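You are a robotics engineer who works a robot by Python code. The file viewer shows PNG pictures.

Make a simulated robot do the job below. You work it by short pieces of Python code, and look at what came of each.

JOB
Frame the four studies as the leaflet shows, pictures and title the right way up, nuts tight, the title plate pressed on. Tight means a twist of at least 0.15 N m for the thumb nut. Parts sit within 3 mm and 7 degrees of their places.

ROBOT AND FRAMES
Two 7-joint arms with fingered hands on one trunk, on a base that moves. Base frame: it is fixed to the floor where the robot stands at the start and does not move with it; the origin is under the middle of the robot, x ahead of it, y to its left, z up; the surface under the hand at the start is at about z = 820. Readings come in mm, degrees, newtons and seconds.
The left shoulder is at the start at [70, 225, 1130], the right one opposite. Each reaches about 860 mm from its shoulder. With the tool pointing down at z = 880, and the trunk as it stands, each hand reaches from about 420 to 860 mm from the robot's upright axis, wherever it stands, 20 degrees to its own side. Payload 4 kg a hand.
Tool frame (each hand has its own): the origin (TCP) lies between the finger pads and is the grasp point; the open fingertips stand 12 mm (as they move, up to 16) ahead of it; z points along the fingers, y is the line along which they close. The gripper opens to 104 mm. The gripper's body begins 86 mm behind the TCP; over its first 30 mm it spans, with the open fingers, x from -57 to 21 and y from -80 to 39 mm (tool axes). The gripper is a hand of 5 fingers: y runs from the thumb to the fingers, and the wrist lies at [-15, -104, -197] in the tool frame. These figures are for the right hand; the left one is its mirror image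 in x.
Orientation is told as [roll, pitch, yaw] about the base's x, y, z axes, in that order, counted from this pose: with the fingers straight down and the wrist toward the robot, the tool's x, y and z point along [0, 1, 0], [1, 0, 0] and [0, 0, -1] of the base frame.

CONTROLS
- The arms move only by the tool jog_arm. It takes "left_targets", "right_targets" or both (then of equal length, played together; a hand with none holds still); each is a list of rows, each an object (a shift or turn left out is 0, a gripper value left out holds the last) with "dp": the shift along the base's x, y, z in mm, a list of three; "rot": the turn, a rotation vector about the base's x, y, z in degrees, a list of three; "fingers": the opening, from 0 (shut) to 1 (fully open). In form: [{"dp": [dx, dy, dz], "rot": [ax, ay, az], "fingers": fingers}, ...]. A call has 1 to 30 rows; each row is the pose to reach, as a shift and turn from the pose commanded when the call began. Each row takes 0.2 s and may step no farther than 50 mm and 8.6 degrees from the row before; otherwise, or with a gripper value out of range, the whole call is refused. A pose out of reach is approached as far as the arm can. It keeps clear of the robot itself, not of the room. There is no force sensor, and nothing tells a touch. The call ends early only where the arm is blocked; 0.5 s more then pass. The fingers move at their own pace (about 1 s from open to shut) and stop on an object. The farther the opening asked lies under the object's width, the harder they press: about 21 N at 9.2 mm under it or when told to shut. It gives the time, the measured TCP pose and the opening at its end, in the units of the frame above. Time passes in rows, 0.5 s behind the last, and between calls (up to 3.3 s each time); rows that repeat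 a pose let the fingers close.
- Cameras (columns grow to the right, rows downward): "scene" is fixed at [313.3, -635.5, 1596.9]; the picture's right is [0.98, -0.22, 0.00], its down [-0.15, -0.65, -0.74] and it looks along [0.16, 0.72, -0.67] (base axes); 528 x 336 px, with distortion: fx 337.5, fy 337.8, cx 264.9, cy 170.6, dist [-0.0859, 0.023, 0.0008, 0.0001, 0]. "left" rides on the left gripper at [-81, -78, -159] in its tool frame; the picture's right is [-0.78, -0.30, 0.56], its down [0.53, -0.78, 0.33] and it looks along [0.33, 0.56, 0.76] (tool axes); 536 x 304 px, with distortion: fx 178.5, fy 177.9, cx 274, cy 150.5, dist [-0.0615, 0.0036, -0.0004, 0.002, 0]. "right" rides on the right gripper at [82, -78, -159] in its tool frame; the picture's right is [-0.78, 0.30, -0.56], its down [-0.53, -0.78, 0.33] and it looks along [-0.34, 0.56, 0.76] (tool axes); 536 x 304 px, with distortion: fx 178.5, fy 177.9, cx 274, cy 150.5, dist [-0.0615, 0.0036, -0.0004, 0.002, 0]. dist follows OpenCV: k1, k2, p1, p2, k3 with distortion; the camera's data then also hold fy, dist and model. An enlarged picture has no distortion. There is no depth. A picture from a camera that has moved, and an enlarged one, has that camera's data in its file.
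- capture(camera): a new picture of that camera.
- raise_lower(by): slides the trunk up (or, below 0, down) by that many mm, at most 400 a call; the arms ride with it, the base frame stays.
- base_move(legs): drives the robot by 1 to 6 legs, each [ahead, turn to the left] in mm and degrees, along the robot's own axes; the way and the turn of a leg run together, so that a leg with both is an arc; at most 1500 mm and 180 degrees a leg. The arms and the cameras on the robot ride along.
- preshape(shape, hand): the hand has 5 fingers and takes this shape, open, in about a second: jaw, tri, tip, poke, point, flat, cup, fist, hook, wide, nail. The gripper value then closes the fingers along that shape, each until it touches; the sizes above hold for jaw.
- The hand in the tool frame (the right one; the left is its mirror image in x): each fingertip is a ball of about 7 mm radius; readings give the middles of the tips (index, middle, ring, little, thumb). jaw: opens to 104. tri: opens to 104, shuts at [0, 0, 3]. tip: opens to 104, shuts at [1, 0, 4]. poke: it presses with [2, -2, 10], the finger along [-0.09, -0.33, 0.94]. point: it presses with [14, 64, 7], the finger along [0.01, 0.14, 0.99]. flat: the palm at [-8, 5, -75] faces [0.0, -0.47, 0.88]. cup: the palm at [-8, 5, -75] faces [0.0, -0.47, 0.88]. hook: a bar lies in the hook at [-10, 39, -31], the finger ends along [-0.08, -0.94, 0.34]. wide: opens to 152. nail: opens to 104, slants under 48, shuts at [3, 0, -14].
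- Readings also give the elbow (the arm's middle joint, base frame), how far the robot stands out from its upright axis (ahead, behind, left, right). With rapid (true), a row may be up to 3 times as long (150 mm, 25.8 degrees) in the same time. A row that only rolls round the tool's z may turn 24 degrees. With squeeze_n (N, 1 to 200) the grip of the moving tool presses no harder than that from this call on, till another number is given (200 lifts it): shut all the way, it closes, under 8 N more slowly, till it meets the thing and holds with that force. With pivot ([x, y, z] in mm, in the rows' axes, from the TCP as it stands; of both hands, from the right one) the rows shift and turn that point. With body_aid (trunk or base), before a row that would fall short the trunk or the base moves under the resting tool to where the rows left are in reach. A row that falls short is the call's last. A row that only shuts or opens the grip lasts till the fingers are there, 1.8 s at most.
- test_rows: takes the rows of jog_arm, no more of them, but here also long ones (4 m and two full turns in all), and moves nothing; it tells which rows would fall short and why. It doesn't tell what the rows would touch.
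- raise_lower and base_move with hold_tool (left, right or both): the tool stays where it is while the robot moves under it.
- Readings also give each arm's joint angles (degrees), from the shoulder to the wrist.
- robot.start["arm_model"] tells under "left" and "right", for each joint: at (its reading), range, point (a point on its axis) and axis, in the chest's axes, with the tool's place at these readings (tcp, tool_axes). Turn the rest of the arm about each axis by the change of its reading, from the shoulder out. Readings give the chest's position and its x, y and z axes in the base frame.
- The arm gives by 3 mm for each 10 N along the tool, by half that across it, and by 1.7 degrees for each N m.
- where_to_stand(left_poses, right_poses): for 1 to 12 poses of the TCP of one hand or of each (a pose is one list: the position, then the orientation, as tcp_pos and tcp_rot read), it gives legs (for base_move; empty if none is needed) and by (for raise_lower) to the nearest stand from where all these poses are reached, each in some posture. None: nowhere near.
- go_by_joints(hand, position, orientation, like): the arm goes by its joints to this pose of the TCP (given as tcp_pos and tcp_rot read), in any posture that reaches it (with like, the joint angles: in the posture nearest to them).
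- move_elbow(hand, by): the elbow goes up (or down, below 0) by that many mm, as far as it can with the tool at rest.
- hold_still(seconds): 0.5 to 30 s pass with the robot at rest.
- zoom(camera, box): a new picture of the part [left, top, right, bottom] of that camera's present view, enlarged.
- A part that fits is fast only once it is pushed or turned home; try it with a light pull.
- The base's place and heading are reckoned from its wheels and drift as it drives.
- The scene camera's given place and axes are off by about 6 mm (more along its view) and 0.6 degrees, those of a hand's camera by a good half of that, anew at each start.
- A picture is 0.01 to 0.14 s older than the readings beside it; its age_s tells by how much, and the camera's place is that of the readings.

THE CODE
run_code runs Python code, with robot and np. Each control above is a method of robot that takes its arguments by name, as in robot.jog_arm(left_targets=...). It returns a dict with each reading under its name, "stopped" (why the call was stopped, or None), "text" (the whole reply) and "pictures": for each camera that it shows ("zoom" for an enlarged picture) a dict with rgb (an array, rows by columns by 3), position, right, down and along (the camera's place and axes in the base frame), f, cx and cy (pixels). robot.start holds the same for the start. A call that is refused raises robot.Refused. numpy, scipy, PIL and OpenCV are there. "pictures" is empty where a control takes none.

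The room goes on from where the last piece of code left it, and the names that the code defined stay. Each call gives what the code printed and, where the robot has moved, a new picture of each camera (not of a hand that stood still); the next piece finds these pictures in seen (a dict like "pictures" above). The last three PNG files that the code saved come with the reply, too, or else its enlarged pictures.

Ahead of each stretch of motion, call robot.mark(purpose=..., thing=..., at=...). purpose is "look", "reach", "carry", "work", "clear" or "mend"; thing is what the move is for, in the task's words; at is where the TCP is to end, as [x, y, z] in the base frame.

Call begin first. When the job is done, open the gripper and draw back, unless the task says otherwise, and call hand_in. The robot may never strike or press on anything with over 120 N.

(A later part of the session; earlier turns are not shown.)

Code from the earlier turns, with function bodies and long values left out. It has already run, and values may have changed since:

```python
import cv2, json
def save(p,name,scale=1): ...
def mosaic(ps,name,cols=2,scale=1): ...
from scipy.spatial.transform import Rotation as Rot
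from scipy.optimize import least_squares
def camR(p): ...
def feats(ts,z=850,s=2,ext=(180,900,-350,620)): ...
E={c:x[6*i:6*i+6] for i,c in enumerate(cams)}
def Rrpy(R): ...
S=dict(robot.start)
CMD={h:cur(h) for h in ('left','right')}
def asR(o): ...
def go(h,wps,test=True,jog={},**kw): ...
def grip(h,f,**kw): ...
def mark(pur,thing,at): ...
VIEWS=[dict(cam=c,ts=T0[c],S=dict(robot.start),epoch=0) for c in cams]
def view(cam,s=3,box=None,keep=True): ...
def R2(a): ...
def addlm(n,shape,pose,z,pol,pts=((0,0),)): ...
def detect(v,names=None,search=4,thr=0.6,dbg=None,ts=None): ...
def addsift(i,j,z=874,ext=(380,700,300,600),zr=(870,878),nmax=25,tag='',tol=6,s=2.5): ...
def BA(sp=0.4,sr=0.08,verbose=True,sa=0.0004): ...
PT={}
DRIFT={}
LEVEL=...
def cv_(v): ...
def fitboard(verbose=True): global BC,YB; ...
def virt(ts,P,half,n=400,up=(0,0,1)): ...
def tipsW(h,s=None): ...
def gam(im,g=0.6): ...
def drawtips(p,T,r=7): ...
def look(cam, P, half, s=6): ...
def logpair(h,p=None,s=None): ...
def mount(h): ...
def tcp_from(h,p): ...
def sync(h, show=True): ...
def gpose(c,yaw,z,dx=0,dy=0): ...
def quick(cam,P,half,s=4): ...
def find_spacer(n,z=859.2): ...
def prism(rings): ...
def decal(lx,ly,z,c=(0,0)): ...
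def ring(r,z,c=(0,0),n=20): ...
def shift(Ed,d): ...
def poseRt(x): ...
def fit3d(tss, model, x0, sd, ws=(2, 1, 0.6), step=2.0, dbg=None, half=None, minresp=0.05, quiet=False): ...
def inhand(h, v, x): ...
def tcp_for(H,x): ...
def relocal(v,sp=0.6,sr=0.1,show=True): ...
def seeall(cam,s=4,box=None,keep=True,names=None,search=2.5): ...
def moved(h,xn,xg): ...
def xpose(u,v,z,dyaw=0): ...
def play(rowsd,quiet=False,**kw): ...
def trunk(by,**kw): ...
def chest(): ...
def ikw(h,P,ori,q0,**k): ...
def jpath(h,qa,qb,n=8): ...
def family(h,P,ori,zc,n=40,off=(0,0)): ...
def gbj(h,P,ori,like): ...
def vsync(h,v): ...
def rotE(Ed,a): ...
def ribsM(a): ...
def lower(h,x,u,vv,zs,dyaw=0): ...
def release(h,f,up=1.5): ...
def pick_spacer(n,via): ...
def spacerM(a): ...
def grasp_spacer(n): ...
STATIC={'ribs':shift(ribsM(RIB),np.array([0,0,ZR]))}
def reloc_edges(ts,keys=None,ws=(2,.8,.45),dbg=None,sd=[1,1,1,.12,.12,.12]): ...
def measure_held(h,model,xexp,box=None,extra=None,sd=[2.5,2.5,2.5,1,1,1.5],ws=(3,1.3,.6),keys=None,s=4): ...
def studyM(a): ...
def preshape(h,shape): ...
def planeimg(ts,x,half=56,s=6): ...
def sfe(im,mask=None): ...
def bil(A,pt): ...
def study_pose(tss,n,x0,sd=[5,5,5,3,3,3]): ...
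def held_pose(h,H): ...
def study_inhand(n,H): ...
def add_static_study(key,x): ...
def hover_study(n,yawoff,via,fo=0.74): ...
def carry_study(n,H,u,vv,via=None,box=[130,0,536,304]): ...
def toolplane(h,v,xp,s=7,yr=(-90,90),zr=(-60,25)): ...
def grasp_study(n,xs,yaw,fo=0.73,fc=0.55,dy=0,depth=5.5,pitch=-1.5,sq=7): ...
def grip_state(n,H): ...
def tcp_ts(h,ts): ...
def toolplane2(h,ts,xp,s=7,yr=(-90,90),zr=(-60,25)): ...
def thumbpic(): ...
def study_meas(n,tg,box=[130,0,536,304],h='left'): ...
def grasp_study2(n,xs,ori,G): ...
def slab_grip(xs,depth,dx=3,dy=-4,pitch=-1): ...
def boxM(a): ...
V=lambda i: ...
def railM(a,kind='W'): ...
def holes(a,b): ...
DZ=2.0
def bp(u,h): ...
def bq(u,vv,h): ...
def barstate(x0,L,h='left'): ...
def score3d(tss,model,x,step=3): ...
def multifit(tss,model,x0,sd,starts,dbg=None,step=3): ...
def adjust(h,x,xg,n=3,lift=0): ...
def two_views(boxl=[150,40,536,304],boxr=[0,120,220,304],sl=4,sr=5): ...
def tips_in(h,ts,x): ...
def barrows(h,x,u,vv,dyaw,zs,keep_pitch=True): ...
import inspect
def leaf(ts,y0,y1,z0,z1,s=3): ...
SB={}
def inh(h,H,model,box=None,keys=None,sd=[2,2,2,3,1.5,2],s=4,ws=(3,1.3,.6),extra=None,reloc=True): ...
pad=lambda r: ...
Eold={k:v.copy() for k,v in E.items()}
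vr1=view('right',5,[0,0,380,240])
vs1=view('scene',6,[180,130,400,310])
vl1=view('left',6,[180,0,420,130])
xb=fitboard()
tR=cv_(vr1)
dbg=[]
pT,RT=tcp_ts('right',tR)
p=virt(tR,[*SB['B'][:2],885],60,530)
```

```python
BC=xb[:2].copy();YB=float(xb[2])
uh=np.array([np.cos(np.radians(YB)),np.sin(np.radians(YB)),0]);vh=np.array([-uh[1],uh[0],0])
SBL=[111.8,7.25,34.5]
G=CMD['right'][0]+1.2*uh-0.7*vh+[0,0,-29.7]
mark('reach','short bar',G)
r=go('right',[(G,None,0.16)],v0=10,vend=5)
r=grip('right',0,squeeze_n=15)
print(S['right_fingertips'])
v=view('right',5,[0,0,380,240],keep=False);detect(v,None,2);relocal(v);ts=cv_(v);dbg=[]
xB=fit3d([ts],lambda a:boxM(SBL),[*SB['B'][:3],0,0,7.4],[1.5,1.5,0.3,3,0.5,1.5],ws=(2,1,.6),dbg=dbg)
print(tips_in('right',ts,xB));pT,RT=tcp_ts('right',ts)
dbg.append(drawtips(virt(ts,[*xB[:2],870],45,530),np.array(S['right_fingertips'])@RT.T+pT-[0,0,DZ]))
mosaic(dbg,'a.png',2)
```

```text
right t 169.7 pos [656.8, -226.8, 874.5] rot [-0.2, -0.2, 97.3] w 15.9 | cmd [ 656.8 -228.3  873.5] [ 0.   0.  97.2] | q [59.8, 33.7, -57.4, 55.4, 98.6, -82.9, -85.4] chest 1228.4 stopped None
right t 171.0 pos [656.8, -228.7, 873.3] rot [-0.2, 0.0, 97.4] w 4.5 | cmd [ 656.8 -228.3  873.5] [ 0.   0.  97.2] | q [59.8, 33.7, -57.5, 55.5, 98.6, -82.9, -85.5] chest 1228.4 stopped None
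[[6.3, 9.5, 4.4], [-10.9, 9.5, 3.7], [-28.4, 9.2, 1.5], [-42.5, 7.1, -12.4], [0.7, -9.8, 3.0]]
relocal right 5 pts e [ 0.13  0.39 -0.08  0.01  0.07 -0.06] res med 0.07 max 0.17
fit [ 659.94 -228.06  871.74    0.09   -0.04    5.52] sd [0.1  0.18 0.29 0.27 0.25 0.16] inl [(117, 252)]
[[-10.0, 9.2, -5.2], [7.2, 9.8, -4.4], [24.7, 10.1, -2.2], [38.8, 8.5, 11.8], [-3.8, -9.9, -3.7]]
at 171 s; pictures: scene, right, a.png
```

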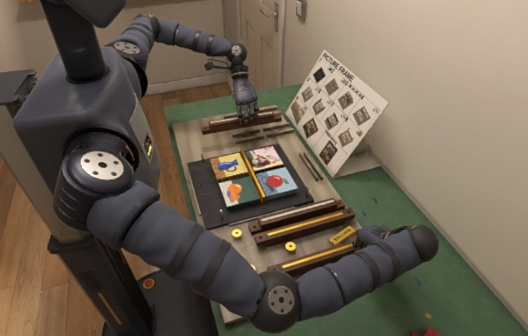

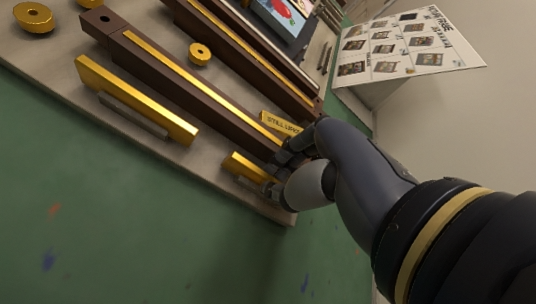

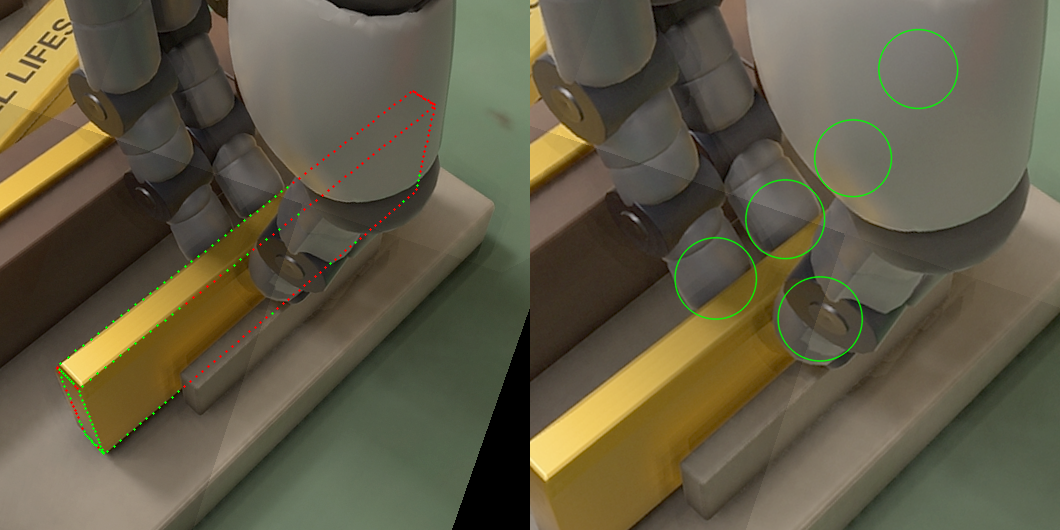

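```python
pT,RT=tcp_ts('right',ts);Ro,to=poseRt(xB);HB=(RT.T@(to-pT),RT.T@Ro)
P0=CMD['right'][0].copy();Ph,Rh=moved('right',xB,xpose(60.7,0,920))
Rh=asR(Rrpy(Rh)[2])
print(Ph,Rrpy(Rh))
mark('carry','short bar',Ph)
r=go('right',[(P0+[0,0,22],None,0,14),(P0+[0,0,68],None,0),(Ph+[0,0,20],Rh,0),(Ph,Rh,0)],blend=20,v0=6,acc=12,vend=8)
STATIC['lbar']=shift(rotE(boxM([231.4,7.25,34]),90),np.array([0,0,882.]))
def three(h,boxes,P,half=75,sl=6):
    out=[]
    for cam in (h,'left' if h=='right' else 'right','scene'):
        if cam in boxes: out.append(reloc_edges(cv_(view(cam,5 if cam==h else 6,boxes[cam],keep=False)),KEYS))
    return out
KEYS=['studs','stBR','stTL','stBL','stTR']
for c in ('right','left','scene'): save(robot.capture(camera=c)['pictures'][c],c+'.png',2)
```

```text
[499.67641794 150.49023724 921.75954076] [ 0.          0.         99.15302946]
right t 174.5 pos [499.8, 152.0, 919.7] rot [0.3, -0.1, 99.3] w 5.1 | cmd [499.7 150.5 921.8] [ 0.   0.  99.2] | q [61.0, 5.3, -72.6, 84.8, 76.9, -67.2, -29.0] chest 1229.2 stopped None
at 174 s; pictures: scene, right, right.png, left.png, scene.png
```

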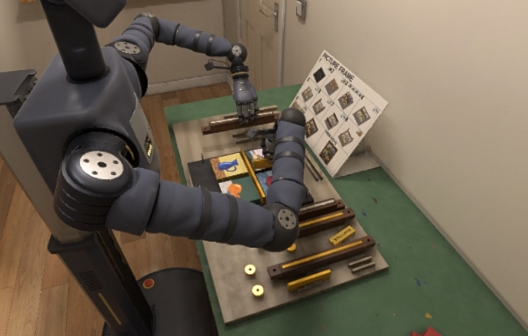

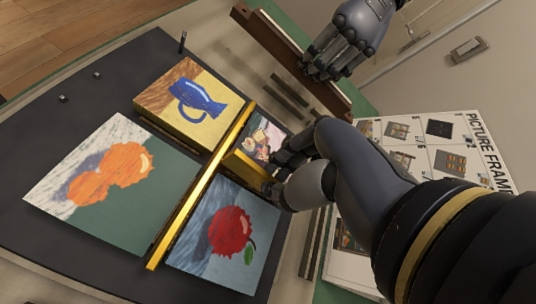

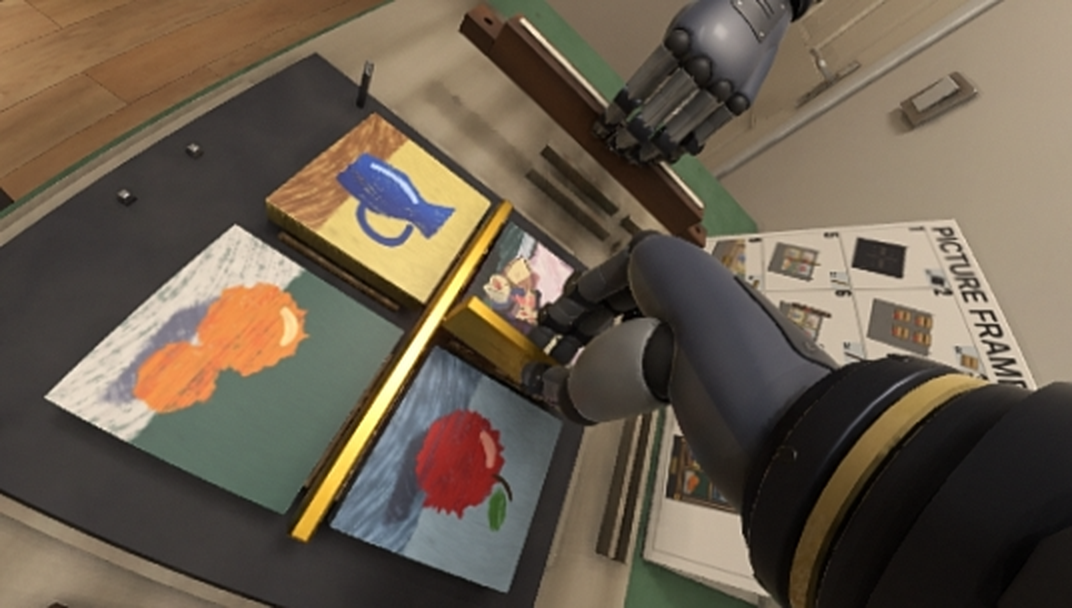

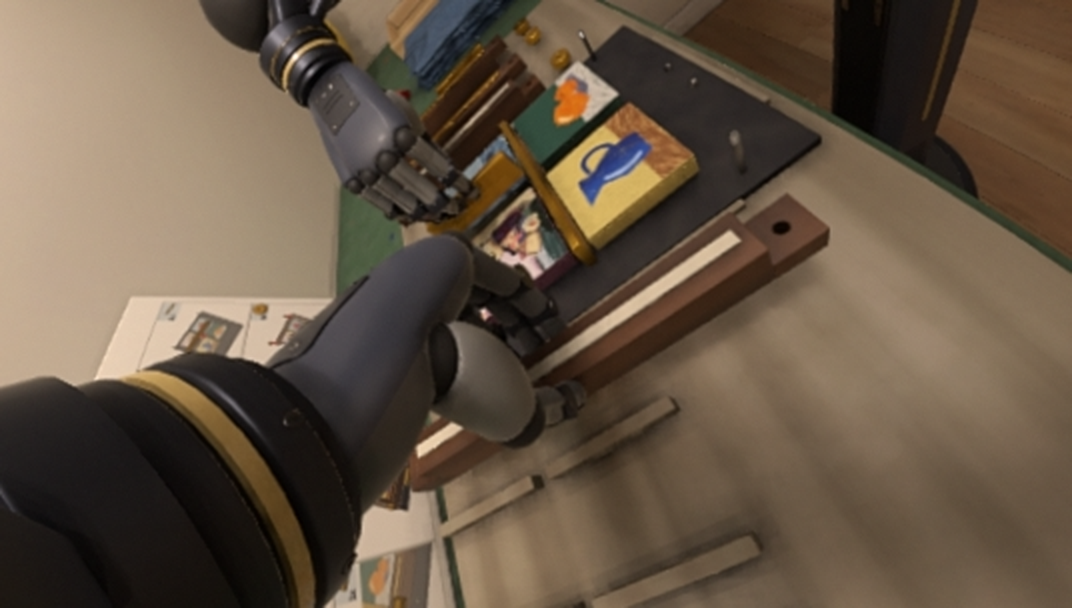

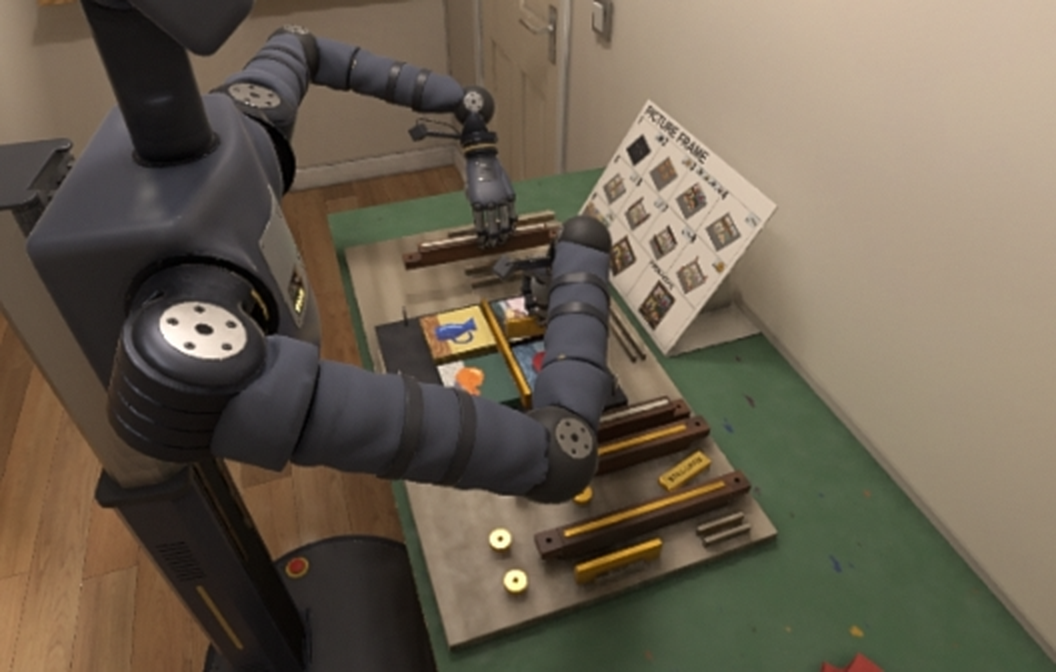

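```python
def bxy(x):
    d=np.array(x[:2])-BC;return np.r_[d@uh[:2],d@vh[:2],x[2],x[3],x[4],(x[5]-YB+90)%180-90]
def endstate(x,L,h):
    R,t=poseRt(x);out=[]
    for s_ in(-1,1):
        for z in(0,-h):
            p=R@[s_*L/2,0,z]+t;out.append(bxy([*p,0,0,0])[:3].round(1).tolist())
    return out
tR=reloc_edges(cv_(view('right',5,[20,20,330,300],keep=False)),KEYS)
tL=reloc_edges(cv_(view('left',6,[200,10,400,170],keep=False)),KEYS)
tS=reloc_edges(cv_(view('scene',6,[195,135,290,215],keep=False)),KEYS)
pT,RT=tcp_ts('right',tR);x0=np.r_[pT+RT@HB[0],Rot.from_matrix(RT@HB[1]).as_euler('xyz',degrees=True)]
dbg=[];x=multifit([tR,tL,tS],lambda a:boxM(SBL),x0,[2,2,2,5,2,2],[np.array([0,0,0,r_,0,y_]) for r_ in(-5,0,5) for y_ in(-2,0,2)],dbg=dbg)
print('exp',bxy(x0).round(2));print('now',bxy(x).round(2),endstate(x,SBL[0],SBL[2]),tips_in('right',tR,x))
xl=fit3d([tR,tL,tS],boxM,[*BC,882,0,0,YB+90,231.4,7.25,34],[1,1,1,2,.1,1,0,0,0],dbg=dbg);print('long bar',bxy(xl).round(2))
mosaic(dbg,'a.png',3)
```

```text
board seen off by [-0.15  0.94 -1.59  0.11 -0.01  0.11]
board seen off by [ 1.4  -2.26 -2.18  0.09 -0.01 -0.21]
board seen off by [ 0.14  0.04 -1.28  0.1  -0.2  -0.15]
[np.float64(0.69), np.float64(0.65), np.float64(0.63), np.float64(0.58), np.float64(0.57), np.float64(0.57), np.float64(0.55), np.float64(0.54), np.float64(0.53)]
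fit [501.37 151.75 918.49  -2.88   1.91   3.25] sd [0.07 0.09 0.08 0.2  0.13 0.12] inl [(99, 159), (84, 168), (79, 168)]
exp [ 59.08  -0.38 920.53  -0.11   0.51  -0.18]
now [ 59.34   1.09 918.49  -2.88   1.91  -4.17] [[3.6, 5.1, 920.4], [2.3, 3.5, 885.9], [115.1, -3.0, 916.6], [113.8, -4.6, 882.2]] [[-10.7, 8.8, -2.1], [6.4, 9.5, -1.2], [22.8, 8.1, 2.2], [37.6, 9.0, 15.2], [-2.7, -10.1, -1.8]]
fit [442.39 142.   883.33  -2.5   -0.05  97.37 231.4    7.25  34.  ] sd [0.04 0.13 0.16 0.12 0.06 0.03] inl [(83, 254), (174, 299), (371, 432)]
long bar [ -0.4   -0.96 883.33  -2.5   -0.05  89.95]
at 174 s; pictures: a.png
```

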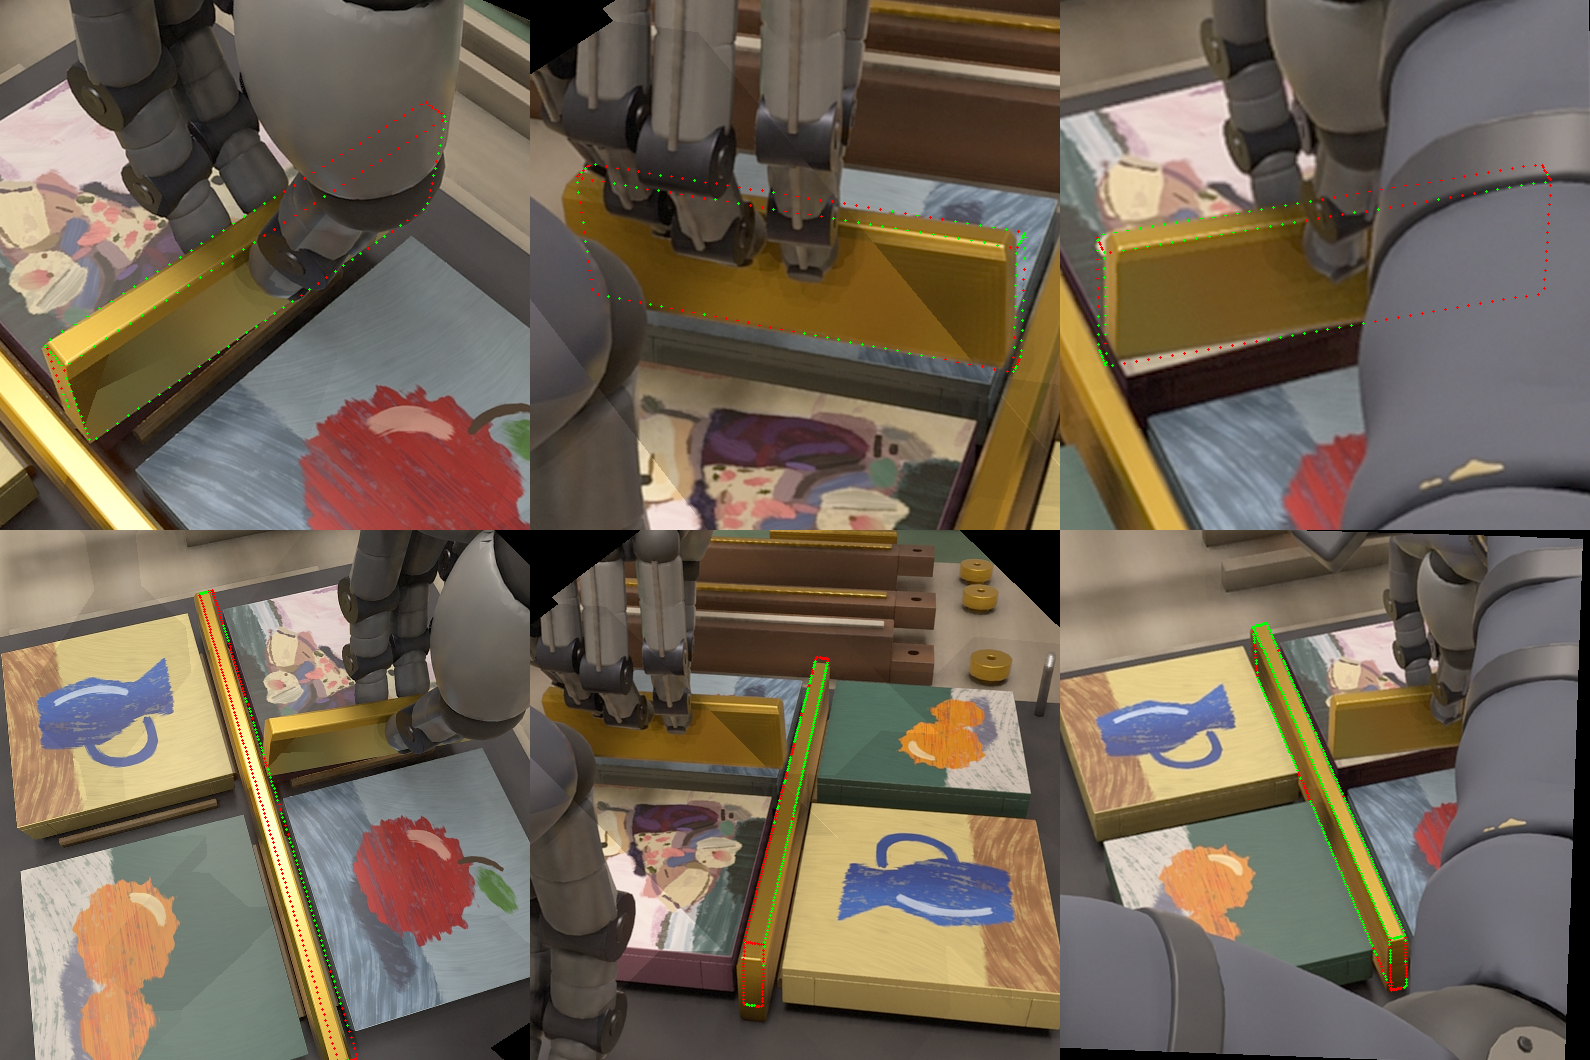

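```python
vr2=view('right',5,[0,0,360,304]);ir=len(VIEWS)-1
vl2=view('left',6,[180,0,420,170]);il=len(VIEWS)-1
vs2=view('scene',6,[180,130,400,310]);is_=len(VIEWS)-1
dbg=[]
for v in (vr2,vl2,vs2): print(v['cam'],detect(v,None,4,0.6,dbg))
ext=(320,570,15,275)
for a,b in ((ir,il),(ir,is_),(ir,10),(il,10),(ir,8),(il,11),(10,8),(is_,10)):
    print(a,b,addsift(a,b,z=872.5,ext=ext,zr=(868,877),nmax=30,tag='P',tol=6))
mosaic(dbg,'a.png',8)
BA();print(fitboard())
Z=np.array([PT[n] for n in PT if n.startswith('sP')]);print(len(Z),np.percentile(Z[:,2],[10,50,90]))
```

```text
right {'studBL': ([0.0, -3.2], np.float64(0.859), np.float64(0.88))}
left {'studBL': ([0.7, 1.5], np.float64(0.944), np.float64(1.0)), 'holeW2b': ([0.5, 1.0], np.float64(0.944), np.float64(0.75)), 'holeG1b': ([0.6, 1.3], np.float64(0.941), np.float64(0.69))}
scene {'studTR': ([-0.2, 0.5], np.float64(1.023), np.float64(1.0)), 'holeW2a': ([-0.0, -0.1], np.float64(0.957), np.float64(1.0)), 'holeG1a': ([-0.1, -0.3], np.float64(0.956), np.float64(1.0)), 'holeG2a': ([-0.1, -0.3], np.float64(0.97), np.float64(1.0)), 'holeG2b': ([-0.1, 0.1], np.float64(1.015), np.float64(1.0))}
12 13 30
12 14 30
12 10 30
13 10 30
12 8 30
13 11 0
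10 8 30
14 10 0
left [-0.01  3.63 -3.09  0.33 -0.13 -0.18] +- [1.03 0.67 1.38 0.05 0.04 0.05]
right [-1.62  3.45 -2.84 -0.18  0.11 -0.2 ] +- [1.06 0.72 1.39 0.06 0.06 0.05]
scene [ 1.17  3.31 -1.55  0.06 -0.19 -0.47] +- [1.13 1.54 1.45 0.05 0.06 0.05]
drift {1: array([ 0.1625983 , -0.55875024,  0.02116633])}
 view 0 left n 107 res 0.04 max 0.25 [-0.16  0.36 -0.12 -0.02 -0.09  0.05]
 view 1 right n 80 res 0.03 max 0.39 [-0.25 -0.15 -0.5  -0.03 -0.01 -0.02]
 view 2 scene n 68 res 0.06 max 0.43 [-0.  0.  0. -0. -0. -0.]
 view 3 left n 38 res 0.03 max 0.23 [ 0.22  0.11  0.36 -0.01  0.1   0.01]
 view 4 left n 12 res 0.06 max 0.24 [ 0.46  0.43 -0.35 -0.07  0.04  0.04]
 view 5 left n 9 res 0.08 max 0.13 [-0.96 -0.08  0.5   0.1  -0.1   0.01]
 view 6 right n 12 res 0.09 max 0.17 [ 0.2   0.13 -0.03 -0.03  0.06 -0.03]
 view 7 left n 11 res 0.08 max 0.31 [ 0.66 -0.06  0.08  0.01  0.05 -0.04]
 view 8 right n 70 res 0.04 max 0.42 [-0.07 -0.08  0.01 -0.02 -0.02  0.07]
 view 9 right n 6 res 0.05 max 0.09 [-0.43 -0.67 -0.21  0.1  -0.13  0.03]
 view 10 scene n 98 res 0.07 max 0.48 [ 0.  0. -0. -0.  0.  0.]
 view 11 left n 8 res 0.22 max 0.43 [-0.24  0.   -0.5  -0.01 -0.09 -0.04]
 view 12 right n 121 res 0.01 max 3.07 [ 0.52  0.85  0.67 -0.03  0.11 -0.07]
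 view 13 left n 63 res 0.01 max 0.24 [ 0.01 -0.68 -0.03  0.04  0.07 -0.04]
 view 14 scene n 35 res 0.06 max 0.45 [ 0. -0. -0.  0.  0. -0.]
board [442.471 142.528   7.417   1.001] max res 0.21
[442.47114465 142.5278323    7.41718952   1.00062542]
180 [871.64200866 872.00180368 872.23408724]
at 174 s; pictures: a.png
```

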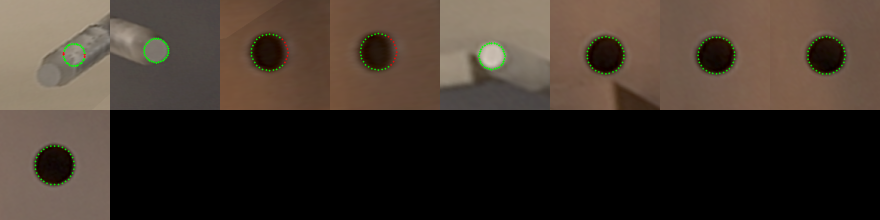

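```python
vr2['obs'].pop('studBL.0',None)
BA(verbose=False);xb=fitboard();print({k:E[k].round(2) for k in E},DRIFT,vr2['e'].round(2),vl2['e'].round(2))
BC=xb[:2].copy();YB=float(xb[2])
uh=np.array([np.cos(np.radians(YB)),np.sin(np.radians(YB)),0]);vh=np.array([-uh[1],uh[0],0])
print({n:bxy([*PT[n],0,0,0])[:3].round(2) for n in PT if n.startswith('stud') or n.startswith('hole')})
Z=np.array([bxy([*PT[n],0,0,0])[:3] for n in PT if n.startswith('sP')])
PL={}
for su in(1,-1):
    for sv in(1,-1):
        m=(Z[:,0]*su>10)&(Z[:,1]*sv>10)&(abs(Z[:,0])<111)&(abs(Z[:,1])<111)
        print(su,sv,m.sum(),np.median(Z[m,2]).round(2),Z[m,2].std().round(2))
mosaic([np.zeros((8,8,3),np.uint8)],'a.png')
```

```text
board [442.482 142.536   7.412   1.001] max res 0.2
{'left': array([-0.06,  3.67, -3.06,  0.34, -0.12, -0.19]), 'right': array([-1.62,  3.28, -2.8 , -0.2 ,  0.12, -0.21]), 'scene': array([ 1.08,  3.4 , -1.37,  0.07, -0.19, -0.48])} {1: array([ 0.09359331, -0.61100691,  0.03049968])} [ 0.49  0.82  0.68 -0.06  0.12 -0.1 ] [ 0.02 -0.66  0.02  0.04  0.06 -0.04]
{'studTL.0': array([133.05, 133.29, 887.25]), 'studTR.0': array([ 132.98, -133.04,  887.2 ]), 'studBL.0': array([-133.11,  133.12,  887.41]), 'holeW1a.0': array([180.64, 116.96, 853.48]), 'holeW1b.0': array([ 169.72, -148.89,  853.41]), 'holeW2a.0': array([ 210.35, -192.57,  853.31]), 'holeG1a.0': array([ 210.38, -244.32,  870.37]), 'holeG2a.0': array([ 210.27, -348.24,  870.43]), 'holeG2b.0': array([ -55.64, -348.2 ,  870.43]), 'holeG1b.0': array([ -55.63, -244.2 ,  870.44]), 'holeW2b.0': array([ -55.61, -192.39,  853.39]), 'studBR.0': array([-132.97, -132.96,  887.3 ])}
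1 1 73 872.02 0.19
1 -1 14 871.95 0.16
-1 1 41 872.03 0.14
-1 -1 52 871.88 0.77
at 174 s; pictures: a.png
```

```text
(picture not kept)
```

```python
ZP=872.0;ZSTUD=887.3;ZBOARD=846.4;SU=133.0
EXT=(310,580,5,280)
def pfeats(ts,s=3):
    P,d=feats(ts,ZP,s,EXT)
    if len(P)==0: return P,d
    q=np.c_[(P[:,:2]-BC)@uh[:2],(P[:,:2]-BC)@vh[:2]];m=(abs(q)>12).all(1)&(abs(q)<108).all(1)
    return P[m],d[m]
REFS=[pfeats(cv_(VIEWS[i])) for i in (12,13,8,10)];print([len(a[0]) for a in REFS])
def locate(v,sp=0.8,sr=0.12,gate=7,show=True,extra=True):
    v.pop('e',None);ts=cv_(v);P,d=pfeats(ts);A=[];X=[]
    if len(P)>2:
        for Pr,dr in REFS:
            for a,b in cv2.BFMatcher().knnMatch(d,dr,k=2):
                if a.distance<0.75*b.distance and np.linalg.norm(P[a.queryIdx]-Pr[a.trainIdx])<gate: A.append(P[a.queryIdx]);X.append(Pr[a.trainIdx])
    if len(A)<8: print('locate: few matches',len(A));return ts
    A=np.array(A);X=np.array(X);D=(A-ts[0]['position'])@camR(ts[0]);D/=np.linalg.norm(D,axis=1)[:,None]
    w=dict(v);w['ts']=v['ts'][:1];wt=min(1,np.sqrt(60/len(A)))
    def res(e,s0):
        w['e']=e;p=cv_(w)[0];dd=(X-p['position'])@camR(p);L=np.linalg.norm(dd,axis=1)[:,None];r=(dd/L-D)*L
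        if s0 is None: return np.linalg.norm(r,axis=1)
        r=r/s0;r=wt*r/(1+(r**2).sum(1,keepdims=True)/3)**0.4
        return np.r_[r.ravel(),e/([sp]*3+[sr]*3)]
    e=np.zeros(6)
    for s0 in(1,0.3,0.12): e=least_squares(res,e,args=(s0,)).x
    v['e']=e;rr=res(e,None)
    if show: print('locate',v['cam'],len(A),'inl',(rr<0.3).sum(),'med %.2f'%np.median(rr),'e',e.round(2))
    return cv_(v)
def lv(cam,box,s=None,**k):
    v=view(cam,s or (5 if cam!='scene' else 6),box,keep=False)
    if cam=='scene': return cv_(v)
    return locate(v,**k)
tR=lv('right',[20,20,330,300]);tL=lv('left',[200,10,400,170],6);tS=lv('scene',[195,135,290,215])
SBL=[111.8,7.25,35.3]
pT,RT=tcp_ts('right',tR);x0=np.r_[pT+RT@HB[0],Rot.from_matrix(RT@HB[1]).as_euler('xyz',degrees=True)]
dbg=[];x=multifit([tR,tL,tS],boxM,[*x,*SBL],[2,2,2,5,2,2,2,0.3,1],[np.array([d_,0,0,r_,0,0,0,0,0]) for r_ in(-3,3) for d_ in(-2,0,2)],dbg=dbg)
print('exp',bxy(x0).round(2));print('now',bxy(x).round(2),endstate(x,x[6],x[8]),tips_in('right',tR,x))
xl=fit3d([tR,tL,tS],boxM,[*BC,882,0,0,YB+90,231.4,7.25,35.3],[1,1,1,2,.1,1,2,.3,0],ws=(3,1.5,.6),dbg=dbg);print('long bar',bxy(xl).round(2))
mosaic(dbg,'a.png',3)
```

```text
[2131, 2161, 1995, 1888]
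locate right 2901 inl 2393 med 0.11 e [ 0.57  0.9   0.75 -0.06  0.09 -0.07]
locate left 3097 inl 2691 med 0.11 e [ 0.33 -0.22 -0.25  0.08  0.01 -0.06]
[np.float64(0.73), np.float64(0.73), np.float64(0.71), np.float64(0.71), np.float64(0.7), np.float64(0.69)]
fit [503.26 151.64 917.06  -3.29   2.73   3.98 110.92   7.46  33.12] sd [0.13 0.09 0.08 0.22 0.1  0.1  0.24 0.14 0.13] inl [(88, 165), (108, 165), (86, 165)]
exp [ 61.1    0.41 918.56  -0.01   0.37  -0.05]
now [ 61.45   1.19 917.06  -3.29   2.73  -3.43] [[6.1, 4.5, 919.7], [4.5, 2.7, 886.7], [116.7, -2.1, 914.4], [115.1, -3.9, 881.4]] [[-10.7, 9.6, -2.7], [6.4, 10.1, -1.5], [22.8, 8.6, 2.2], [37.4, 9.1, 15.4], [-2.9, -9.4, -2.4]]
fit [442.66 142.99 880.19  -3.18  -0.09  97.14 233.62   7.03  35.3 ] sd [0.03 0.08 0.09 0.11 0.04 0.02 0.16 0.05] inl [(244, 254), (206, 301), (379, 435)]
long bar [  0.23   0.42 880.19  -3.18  -0.09  89.73]
at 174 s; pictures: a.png
```

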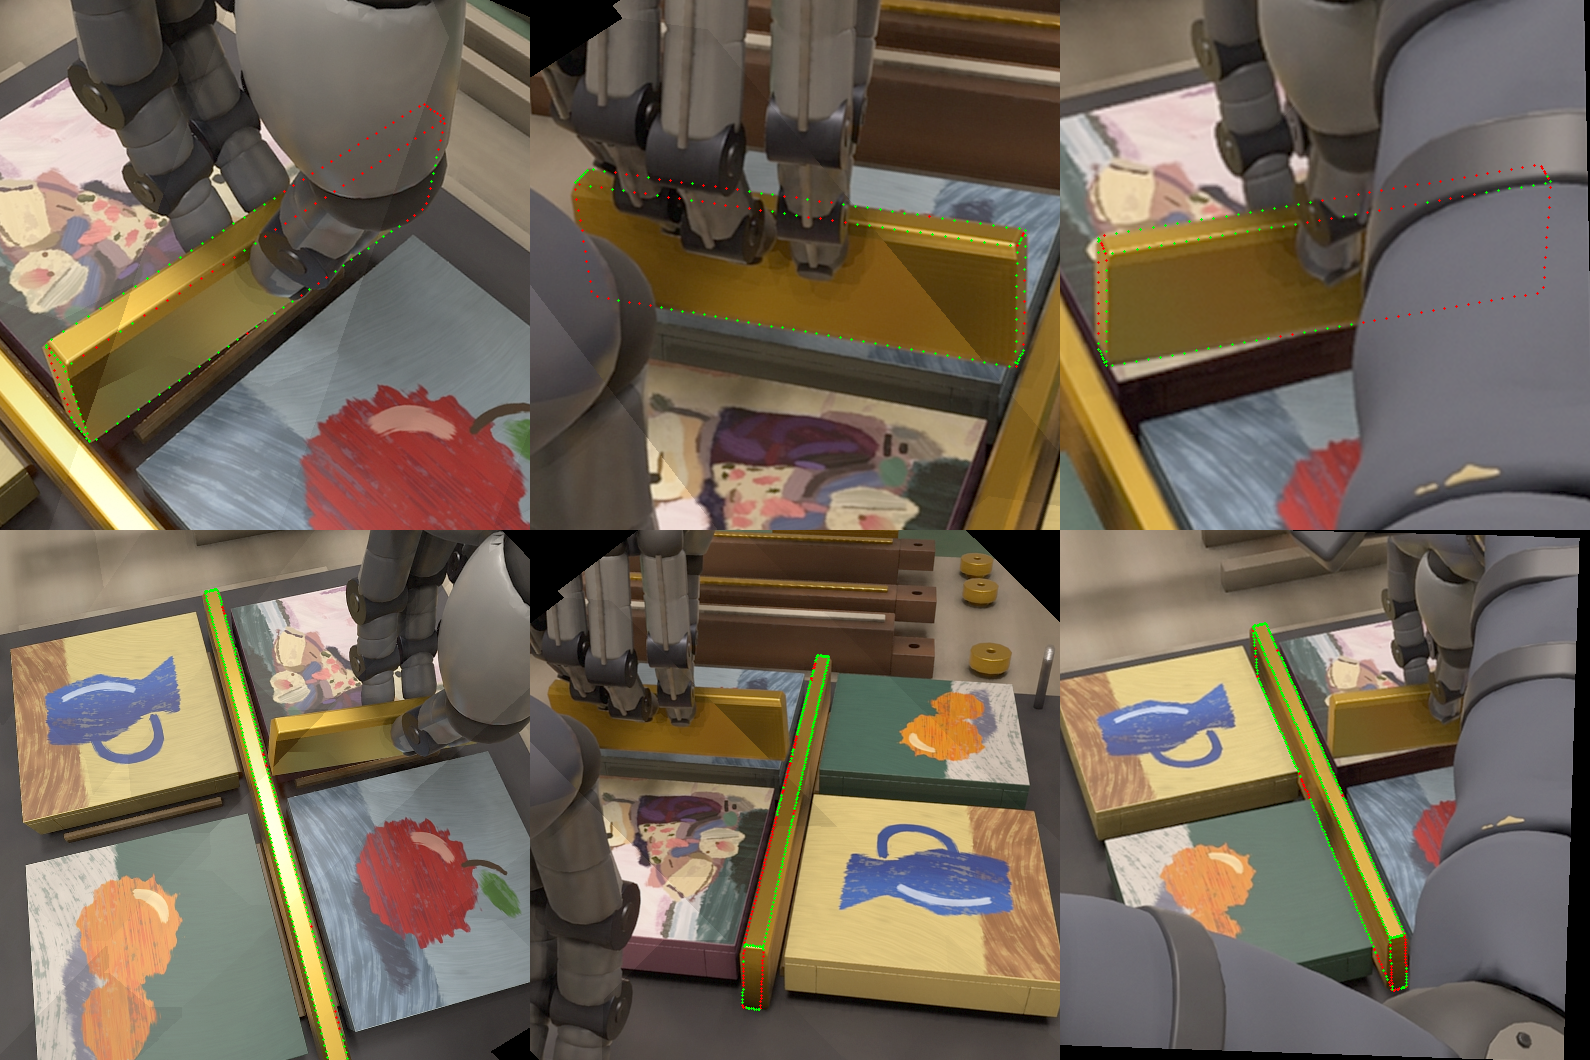

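```python
SBL=[111.8,7.3,33.7]
xg=xpose(61.6,0,916)
rows=adjust('right',x,xg,n=2)
rows+=[(*moved('right',x,xpose(61.6,0,z)),0) for z in (909,900,893,891)]
mark('carry','short bar',rows[-1][0])
r=play({'right':rows})
def meas3(model,x0,sd=[1.5,1.5,1.5,3,1.5,1.5],starts=None,br=[20,20,330,300],bl=[200,10,400,170],bs=[195,135,290,215],step=3):
    tss=[lv('right',br)]+([lv('left',bl,6)] if bl else [])+([lv('scene',bs)] if bs else []);dbg=[]
    x=multifit(tss,model,x0,sd,starts or [np.array([0,0,0,r_,0,y_]) for r_,y_ in((0,0),(3,0),(-3,0),(0,2),(0,-2))],dbg=dbg,step=step)
    print('now',bxy(x).round(2));return x,tss,dbg
x,tss,dbg=meas3(lambda a:boxM(SBL),xpose(61.6,0,891))
print(endstate(x,SBL[0],SBL[2]),tips_in('right',tss[0],x));mosaic(dbg,'a.png',3)
```

```text
right t 176.0 pos [500.6, 148.3, 895.2] rot [-2.8, -2.8, 102.7] w 4.7 | cmd [499.9 148.8 895.5] [ -3.   -3.  102.6] | q [57.4, 7.1, -72.9, 85.0, 76.5, -63.0, -36.5] chest 1229.2 stopped None
locate right 2912 inl 2360 med 0.10 e [ 0.55  0.53 -0.61  0.09  0.13  0.02]
locate left 3183 inl 2742 med 0.11 e [ 0.46 -0.12 -0.37  0.09 -0.02 -0.06]
[np.float64(0.6), np.float64(0.57), np.float64(0.57), np.float64(0.56), np.float64(0.56)]
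fit [504.64 150.11 891.7    6.5    0.66   7.03] sd [0.07 0.09 0.09 0.24 0.13 0.13] inl [(87, 165), (62, 165), (66, 165)]
now [ 62.62  -0.51 891.7    6.5    0.66  -0.38]
[[6.7, -0.1, 892.4], [6.4, 3.7, 858.9], [118.5, -0.9, 891.1], [118.1, 2.9, 857.6]] [[-11.7, 8.1, -2.9], [4.7, 9.0, -1.5], [22.9, 8.6, 2.7], [35.7, 11.1, 15.6], [-4.1, -11.1, -1.4]]
at 176 s; pictures: scene, right, a.png
```

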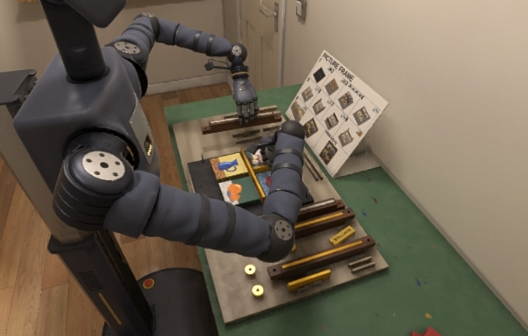

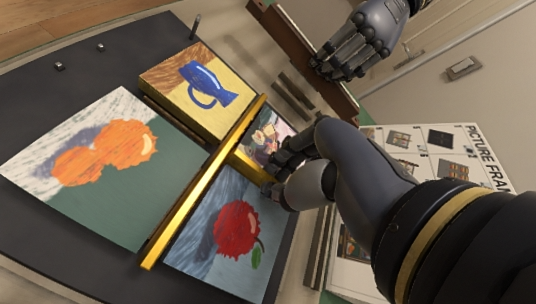

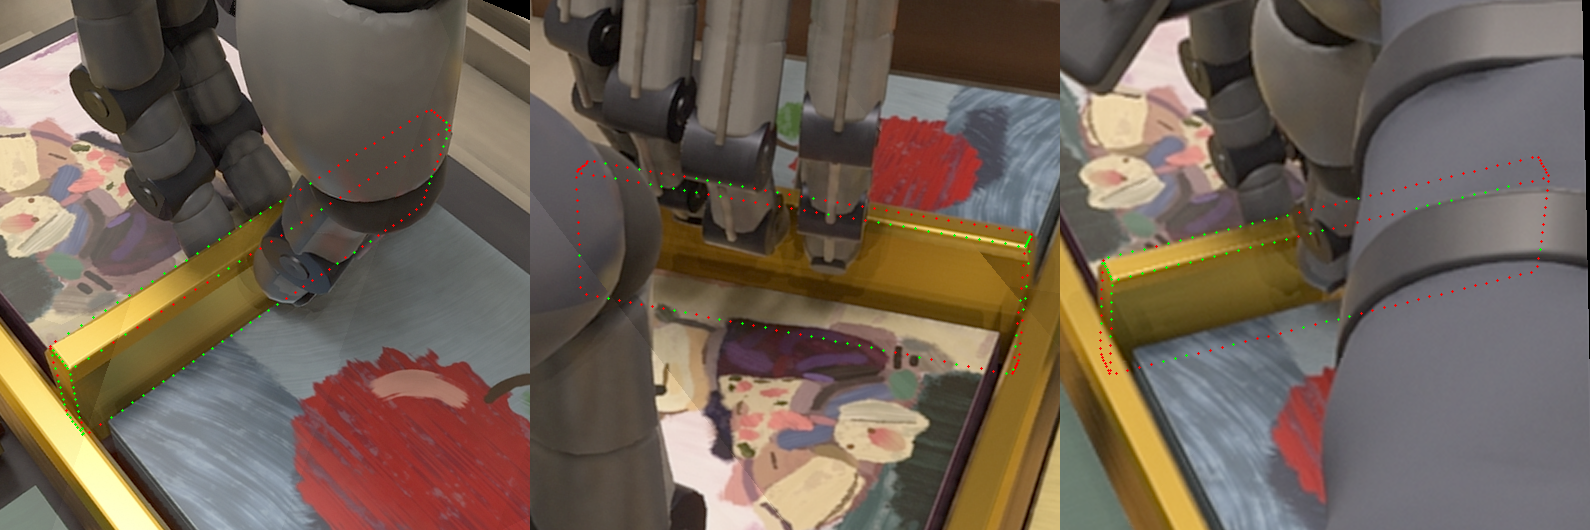

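```python
OCC=[(np.array([su*60-50.8,sv*60-50.8,846]),np.array([su*60+50.8,sv*60+50.8,ZP+1.0])) for su in(1,-1) for sv in(1,-1)]
OCC.append((np.array([-3.6,-117,846.]),np.array([3.9,117,880.4])))
def occluded(o,P):
    M=np.array([uh,vh,[0,0,1.]]);c=np.r_[BC,0];o=M@(o-c);Q=(P-c)@M.T;D=Q-o;D[abs(D)<1e-9]=1e-9;L=np.linalg.norm(D,axis=1);out=np.zeros(len(P),bool)
    for lo,hi in OCC:
        t1=(lo-o)/D;t2=(hi-o)/D;tn=np.minimum(t1,t2).max(1);tf=np.maximum(t1,t2).min(1)
        out|=(tn<tf)&(tn<1-1.5/L)&(tf>0)
    return out
src=inspect.getsource(fit3d).replace("vis=np.minimum((nA*D).sum(1),(nB*D).sum(1))<-0.12","vis=(np.minimum((nA*D).sum(1),(nB*D).sum(1))<-0.12)&~occluded(o,P)")
FIT3D_SRC=src;exec(src)
dbg=[];x=fit3d(tss,lambda a:boxM(SBL),xpose(62,-.5,891.5),[1.5,1.5,1.5,2,1.5,1.5],ws=(2,1,.5),step=2,dbg=dbg)
print(bxy(x).round(2),endstate(x,SBL[0],SBL[2]),tips_in('right',tss[0],x));mosaic(dbg,'a.png',3)
```

```text
fit [504.5  149.99 891.9    0.41   0.79   7.03] sd [0.08 0.09 0.09 0.45 0.14 0.13] inl [(90, 176), (68, 172), (84, 171)]
[ 62.46  -0.61 891.9    0.41   0.79  -0.38] [[6.6, -0.2, 892.7], [6.1, -0.0, 859.0], [118.4, -1.0, 891.1], [117.9, -0.7, 857.4]] [[-11.5, 8.4, -2.3], [4.8, 9.2, -0.7], [23.0, 8.4, 3.5], [35.8, 9.5, 16.6], [-3.9, -10.8, -2.8]]
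at 176 s; pictures: a.png
```

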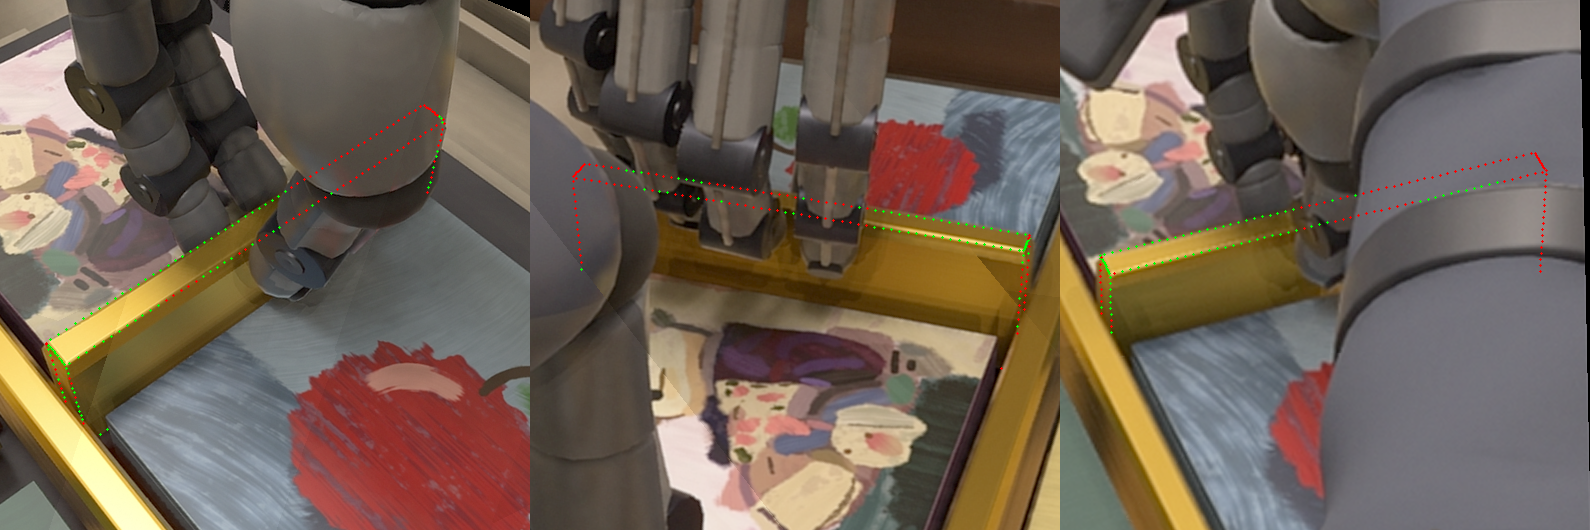

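```python
P0,R0c=CMD['right'];d=-1.4*uh+0.5*vh
rows=[(P0+d*k+[0,0,-z],R0c,0) for k,z in((0.8,3),(1,6),(1,8.5),(1,9.8))]
mark('carry','short bar',rows[-1][0])
r=play({'right':rows})
x,tss,dbg=meas3(lambda a:boxM(SBL),xpose(61,0,882),sd=[1.5,1.5,1.5,1.5,1.5,1.5],starts=[np.zeros(6),np.array([0,0,2.,0,0,0])],step=2)
print(endstate(x,SBL[0],SBL[2]),tips_in('right',tss[0],x));mosaic(dbg,'a.png',3)
```

```text
right t 177.1 pos [499.5, 148.7, 887.7] rot [-3.0, -2.9, 102.6] w 4.7 | cmd [498.4 149.2 885.7] [ -3.   -3.  102.6] | q [56.6, 7.2, -73.2, 84.8, 75.9, -62.3, -36.9] chest 1229.2 stopped None
locate right 2653 inl 2191 med 0.10 e [-0.79  0.48  1.17 -0.06  0.08  0.05]
locate left 3177 inl 2737 med 0.11 e [ 0.5  -0.16 -0.43  0.08 -0.02 -0.05]
[np.float64(0.55), np.float64(0.52)]
fit [503.13 149.57 884.29  -0.32  -0.53   6.87] sd [0.07 0.08 0.1  0.74 0.16 0.13] inl [(81, 156), (78, 150), (69, 155)]
now [ 61.05  -0.85 884.29  -0.32  -0.53  -0.54]
[[5.2, -0.3, 883.8], [5.5, -0.5, 850.1], [116.9, -1.4, 884.8], [117.3, -1.6, 851.1]] [[-11.9, 8.6, -2.7], [4.5, 9.4, -1.4], [22.8, 8.6, 2.3], [35.8, 9.6, 15.2], [-4.2, -10.6, -3.6]]
at 177 s; pictures: scene, right, a.png
```

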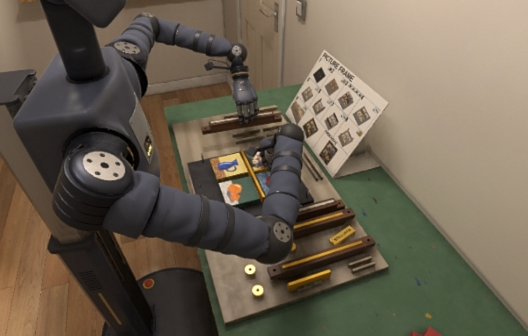

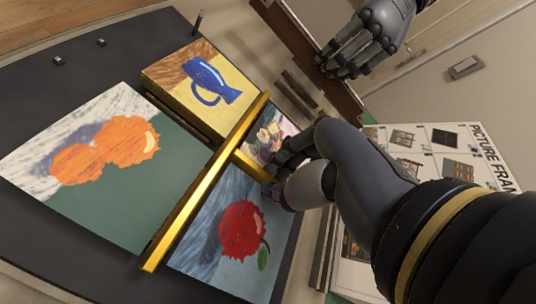

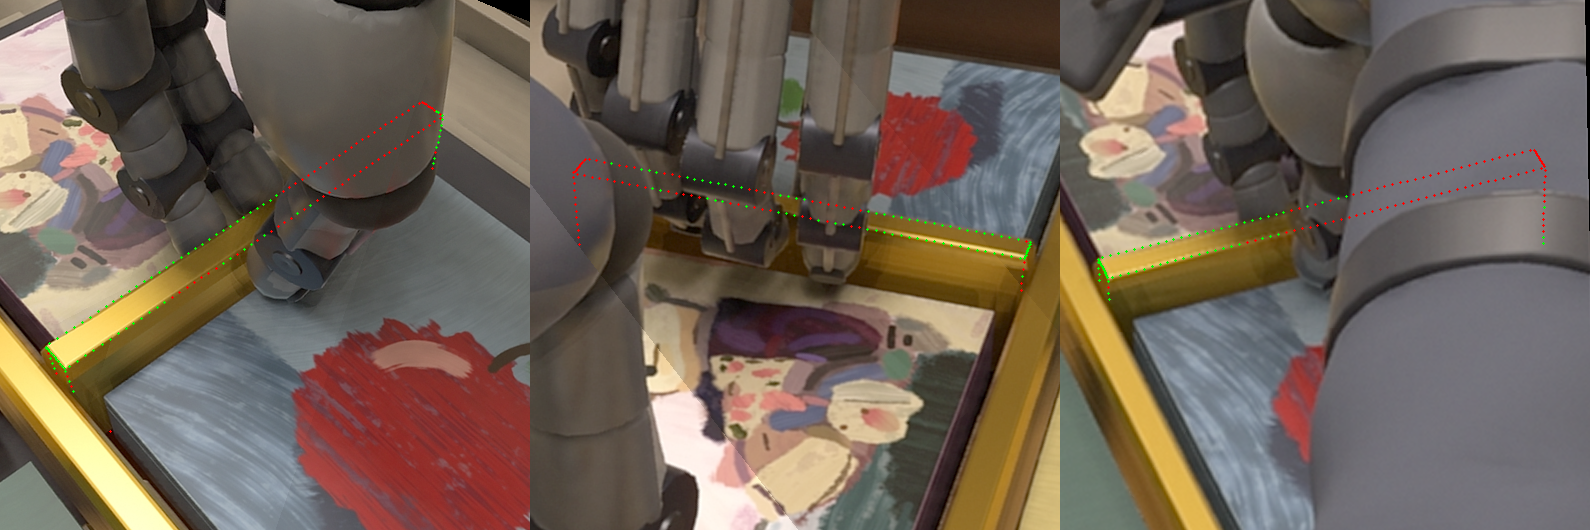

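```python
P0,R0c=CMD['right']
mark('clear','short bar',P0+[0,0,18])
rows=[(P0+0.3*vh+[0,0,1.5],R0c,0.13),(P0+0.3*vh+[0,0,1.5],R0c,0.16),(P0+0.3*vh+[0,0,3],R0c,0.16),(P0+0.3*vh+[0,0,9],R0c,0.16),(P0+0.3*vh+[0,0,18],R0c,0.16)]
r=play({'right':rows})
x,tss,dbg=meas3(lambda a:boxM(SBL),xpose(61,-.8,880.3),sd=[1.5,1.5,1.5,3,1.5,1.5],starts=[np.zeros(6),np.array([0,1.5,0,0,0,0]),np.array([0,-1.5,0,0,0,0])],step=2)
print(endstate(x,SBL[0],SBL[2]),tips_in('right',tss[0],x));mosaic(dbg,'a.png',3)
```

```text
right t 179.0 pos [497.9, 149.8, 902.9] rot [-2.8, -3.0, 102.6] w 13.8 | cmd [498.4 149.5 903.7] [ -3.   -3.  102.6] | q [57.9, 7.1, -72.5, 86.0, 76.3, -63.7, -35.3] chest 1229.2 stopped None
locate right 2826 inl 2140 med 0.13 e [ 0.21 -0.09  0.44 -0.07  0.04 -0.06]
locate left 3129 inl 2708 med 0.11 e [ 0.3  -0.2  -0.36  0.07  0.01 -0.06]
[np.float64(0.57), np.float64(0.57), np.float64(0.56)]
fit [504.29 150.36 879.75   4.44  -0.02   6.95] sd [0.08 0.08 0.08 0.86 0.15 0.14] inl [(70, 159), (93, 155), (70, 152)]
now [ 62.3   -0.22 879.75   4.44  -0.02  -0.47]
[[6.4, 0.2, 879.7], [6.4, 2.8, 846.1], [118.2, -0.7, 879.8], [118.2, 1.9, 846.2]] [[-14.6, 15.7, 17.0], [2.9, 17.3, 17.6], [19.3, 20.2, 22.3], [32.6, 23.2, 34.5], [-4.6, -14.3, 18.9]]
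at 179 s; pictures: scene, right, a.png
```

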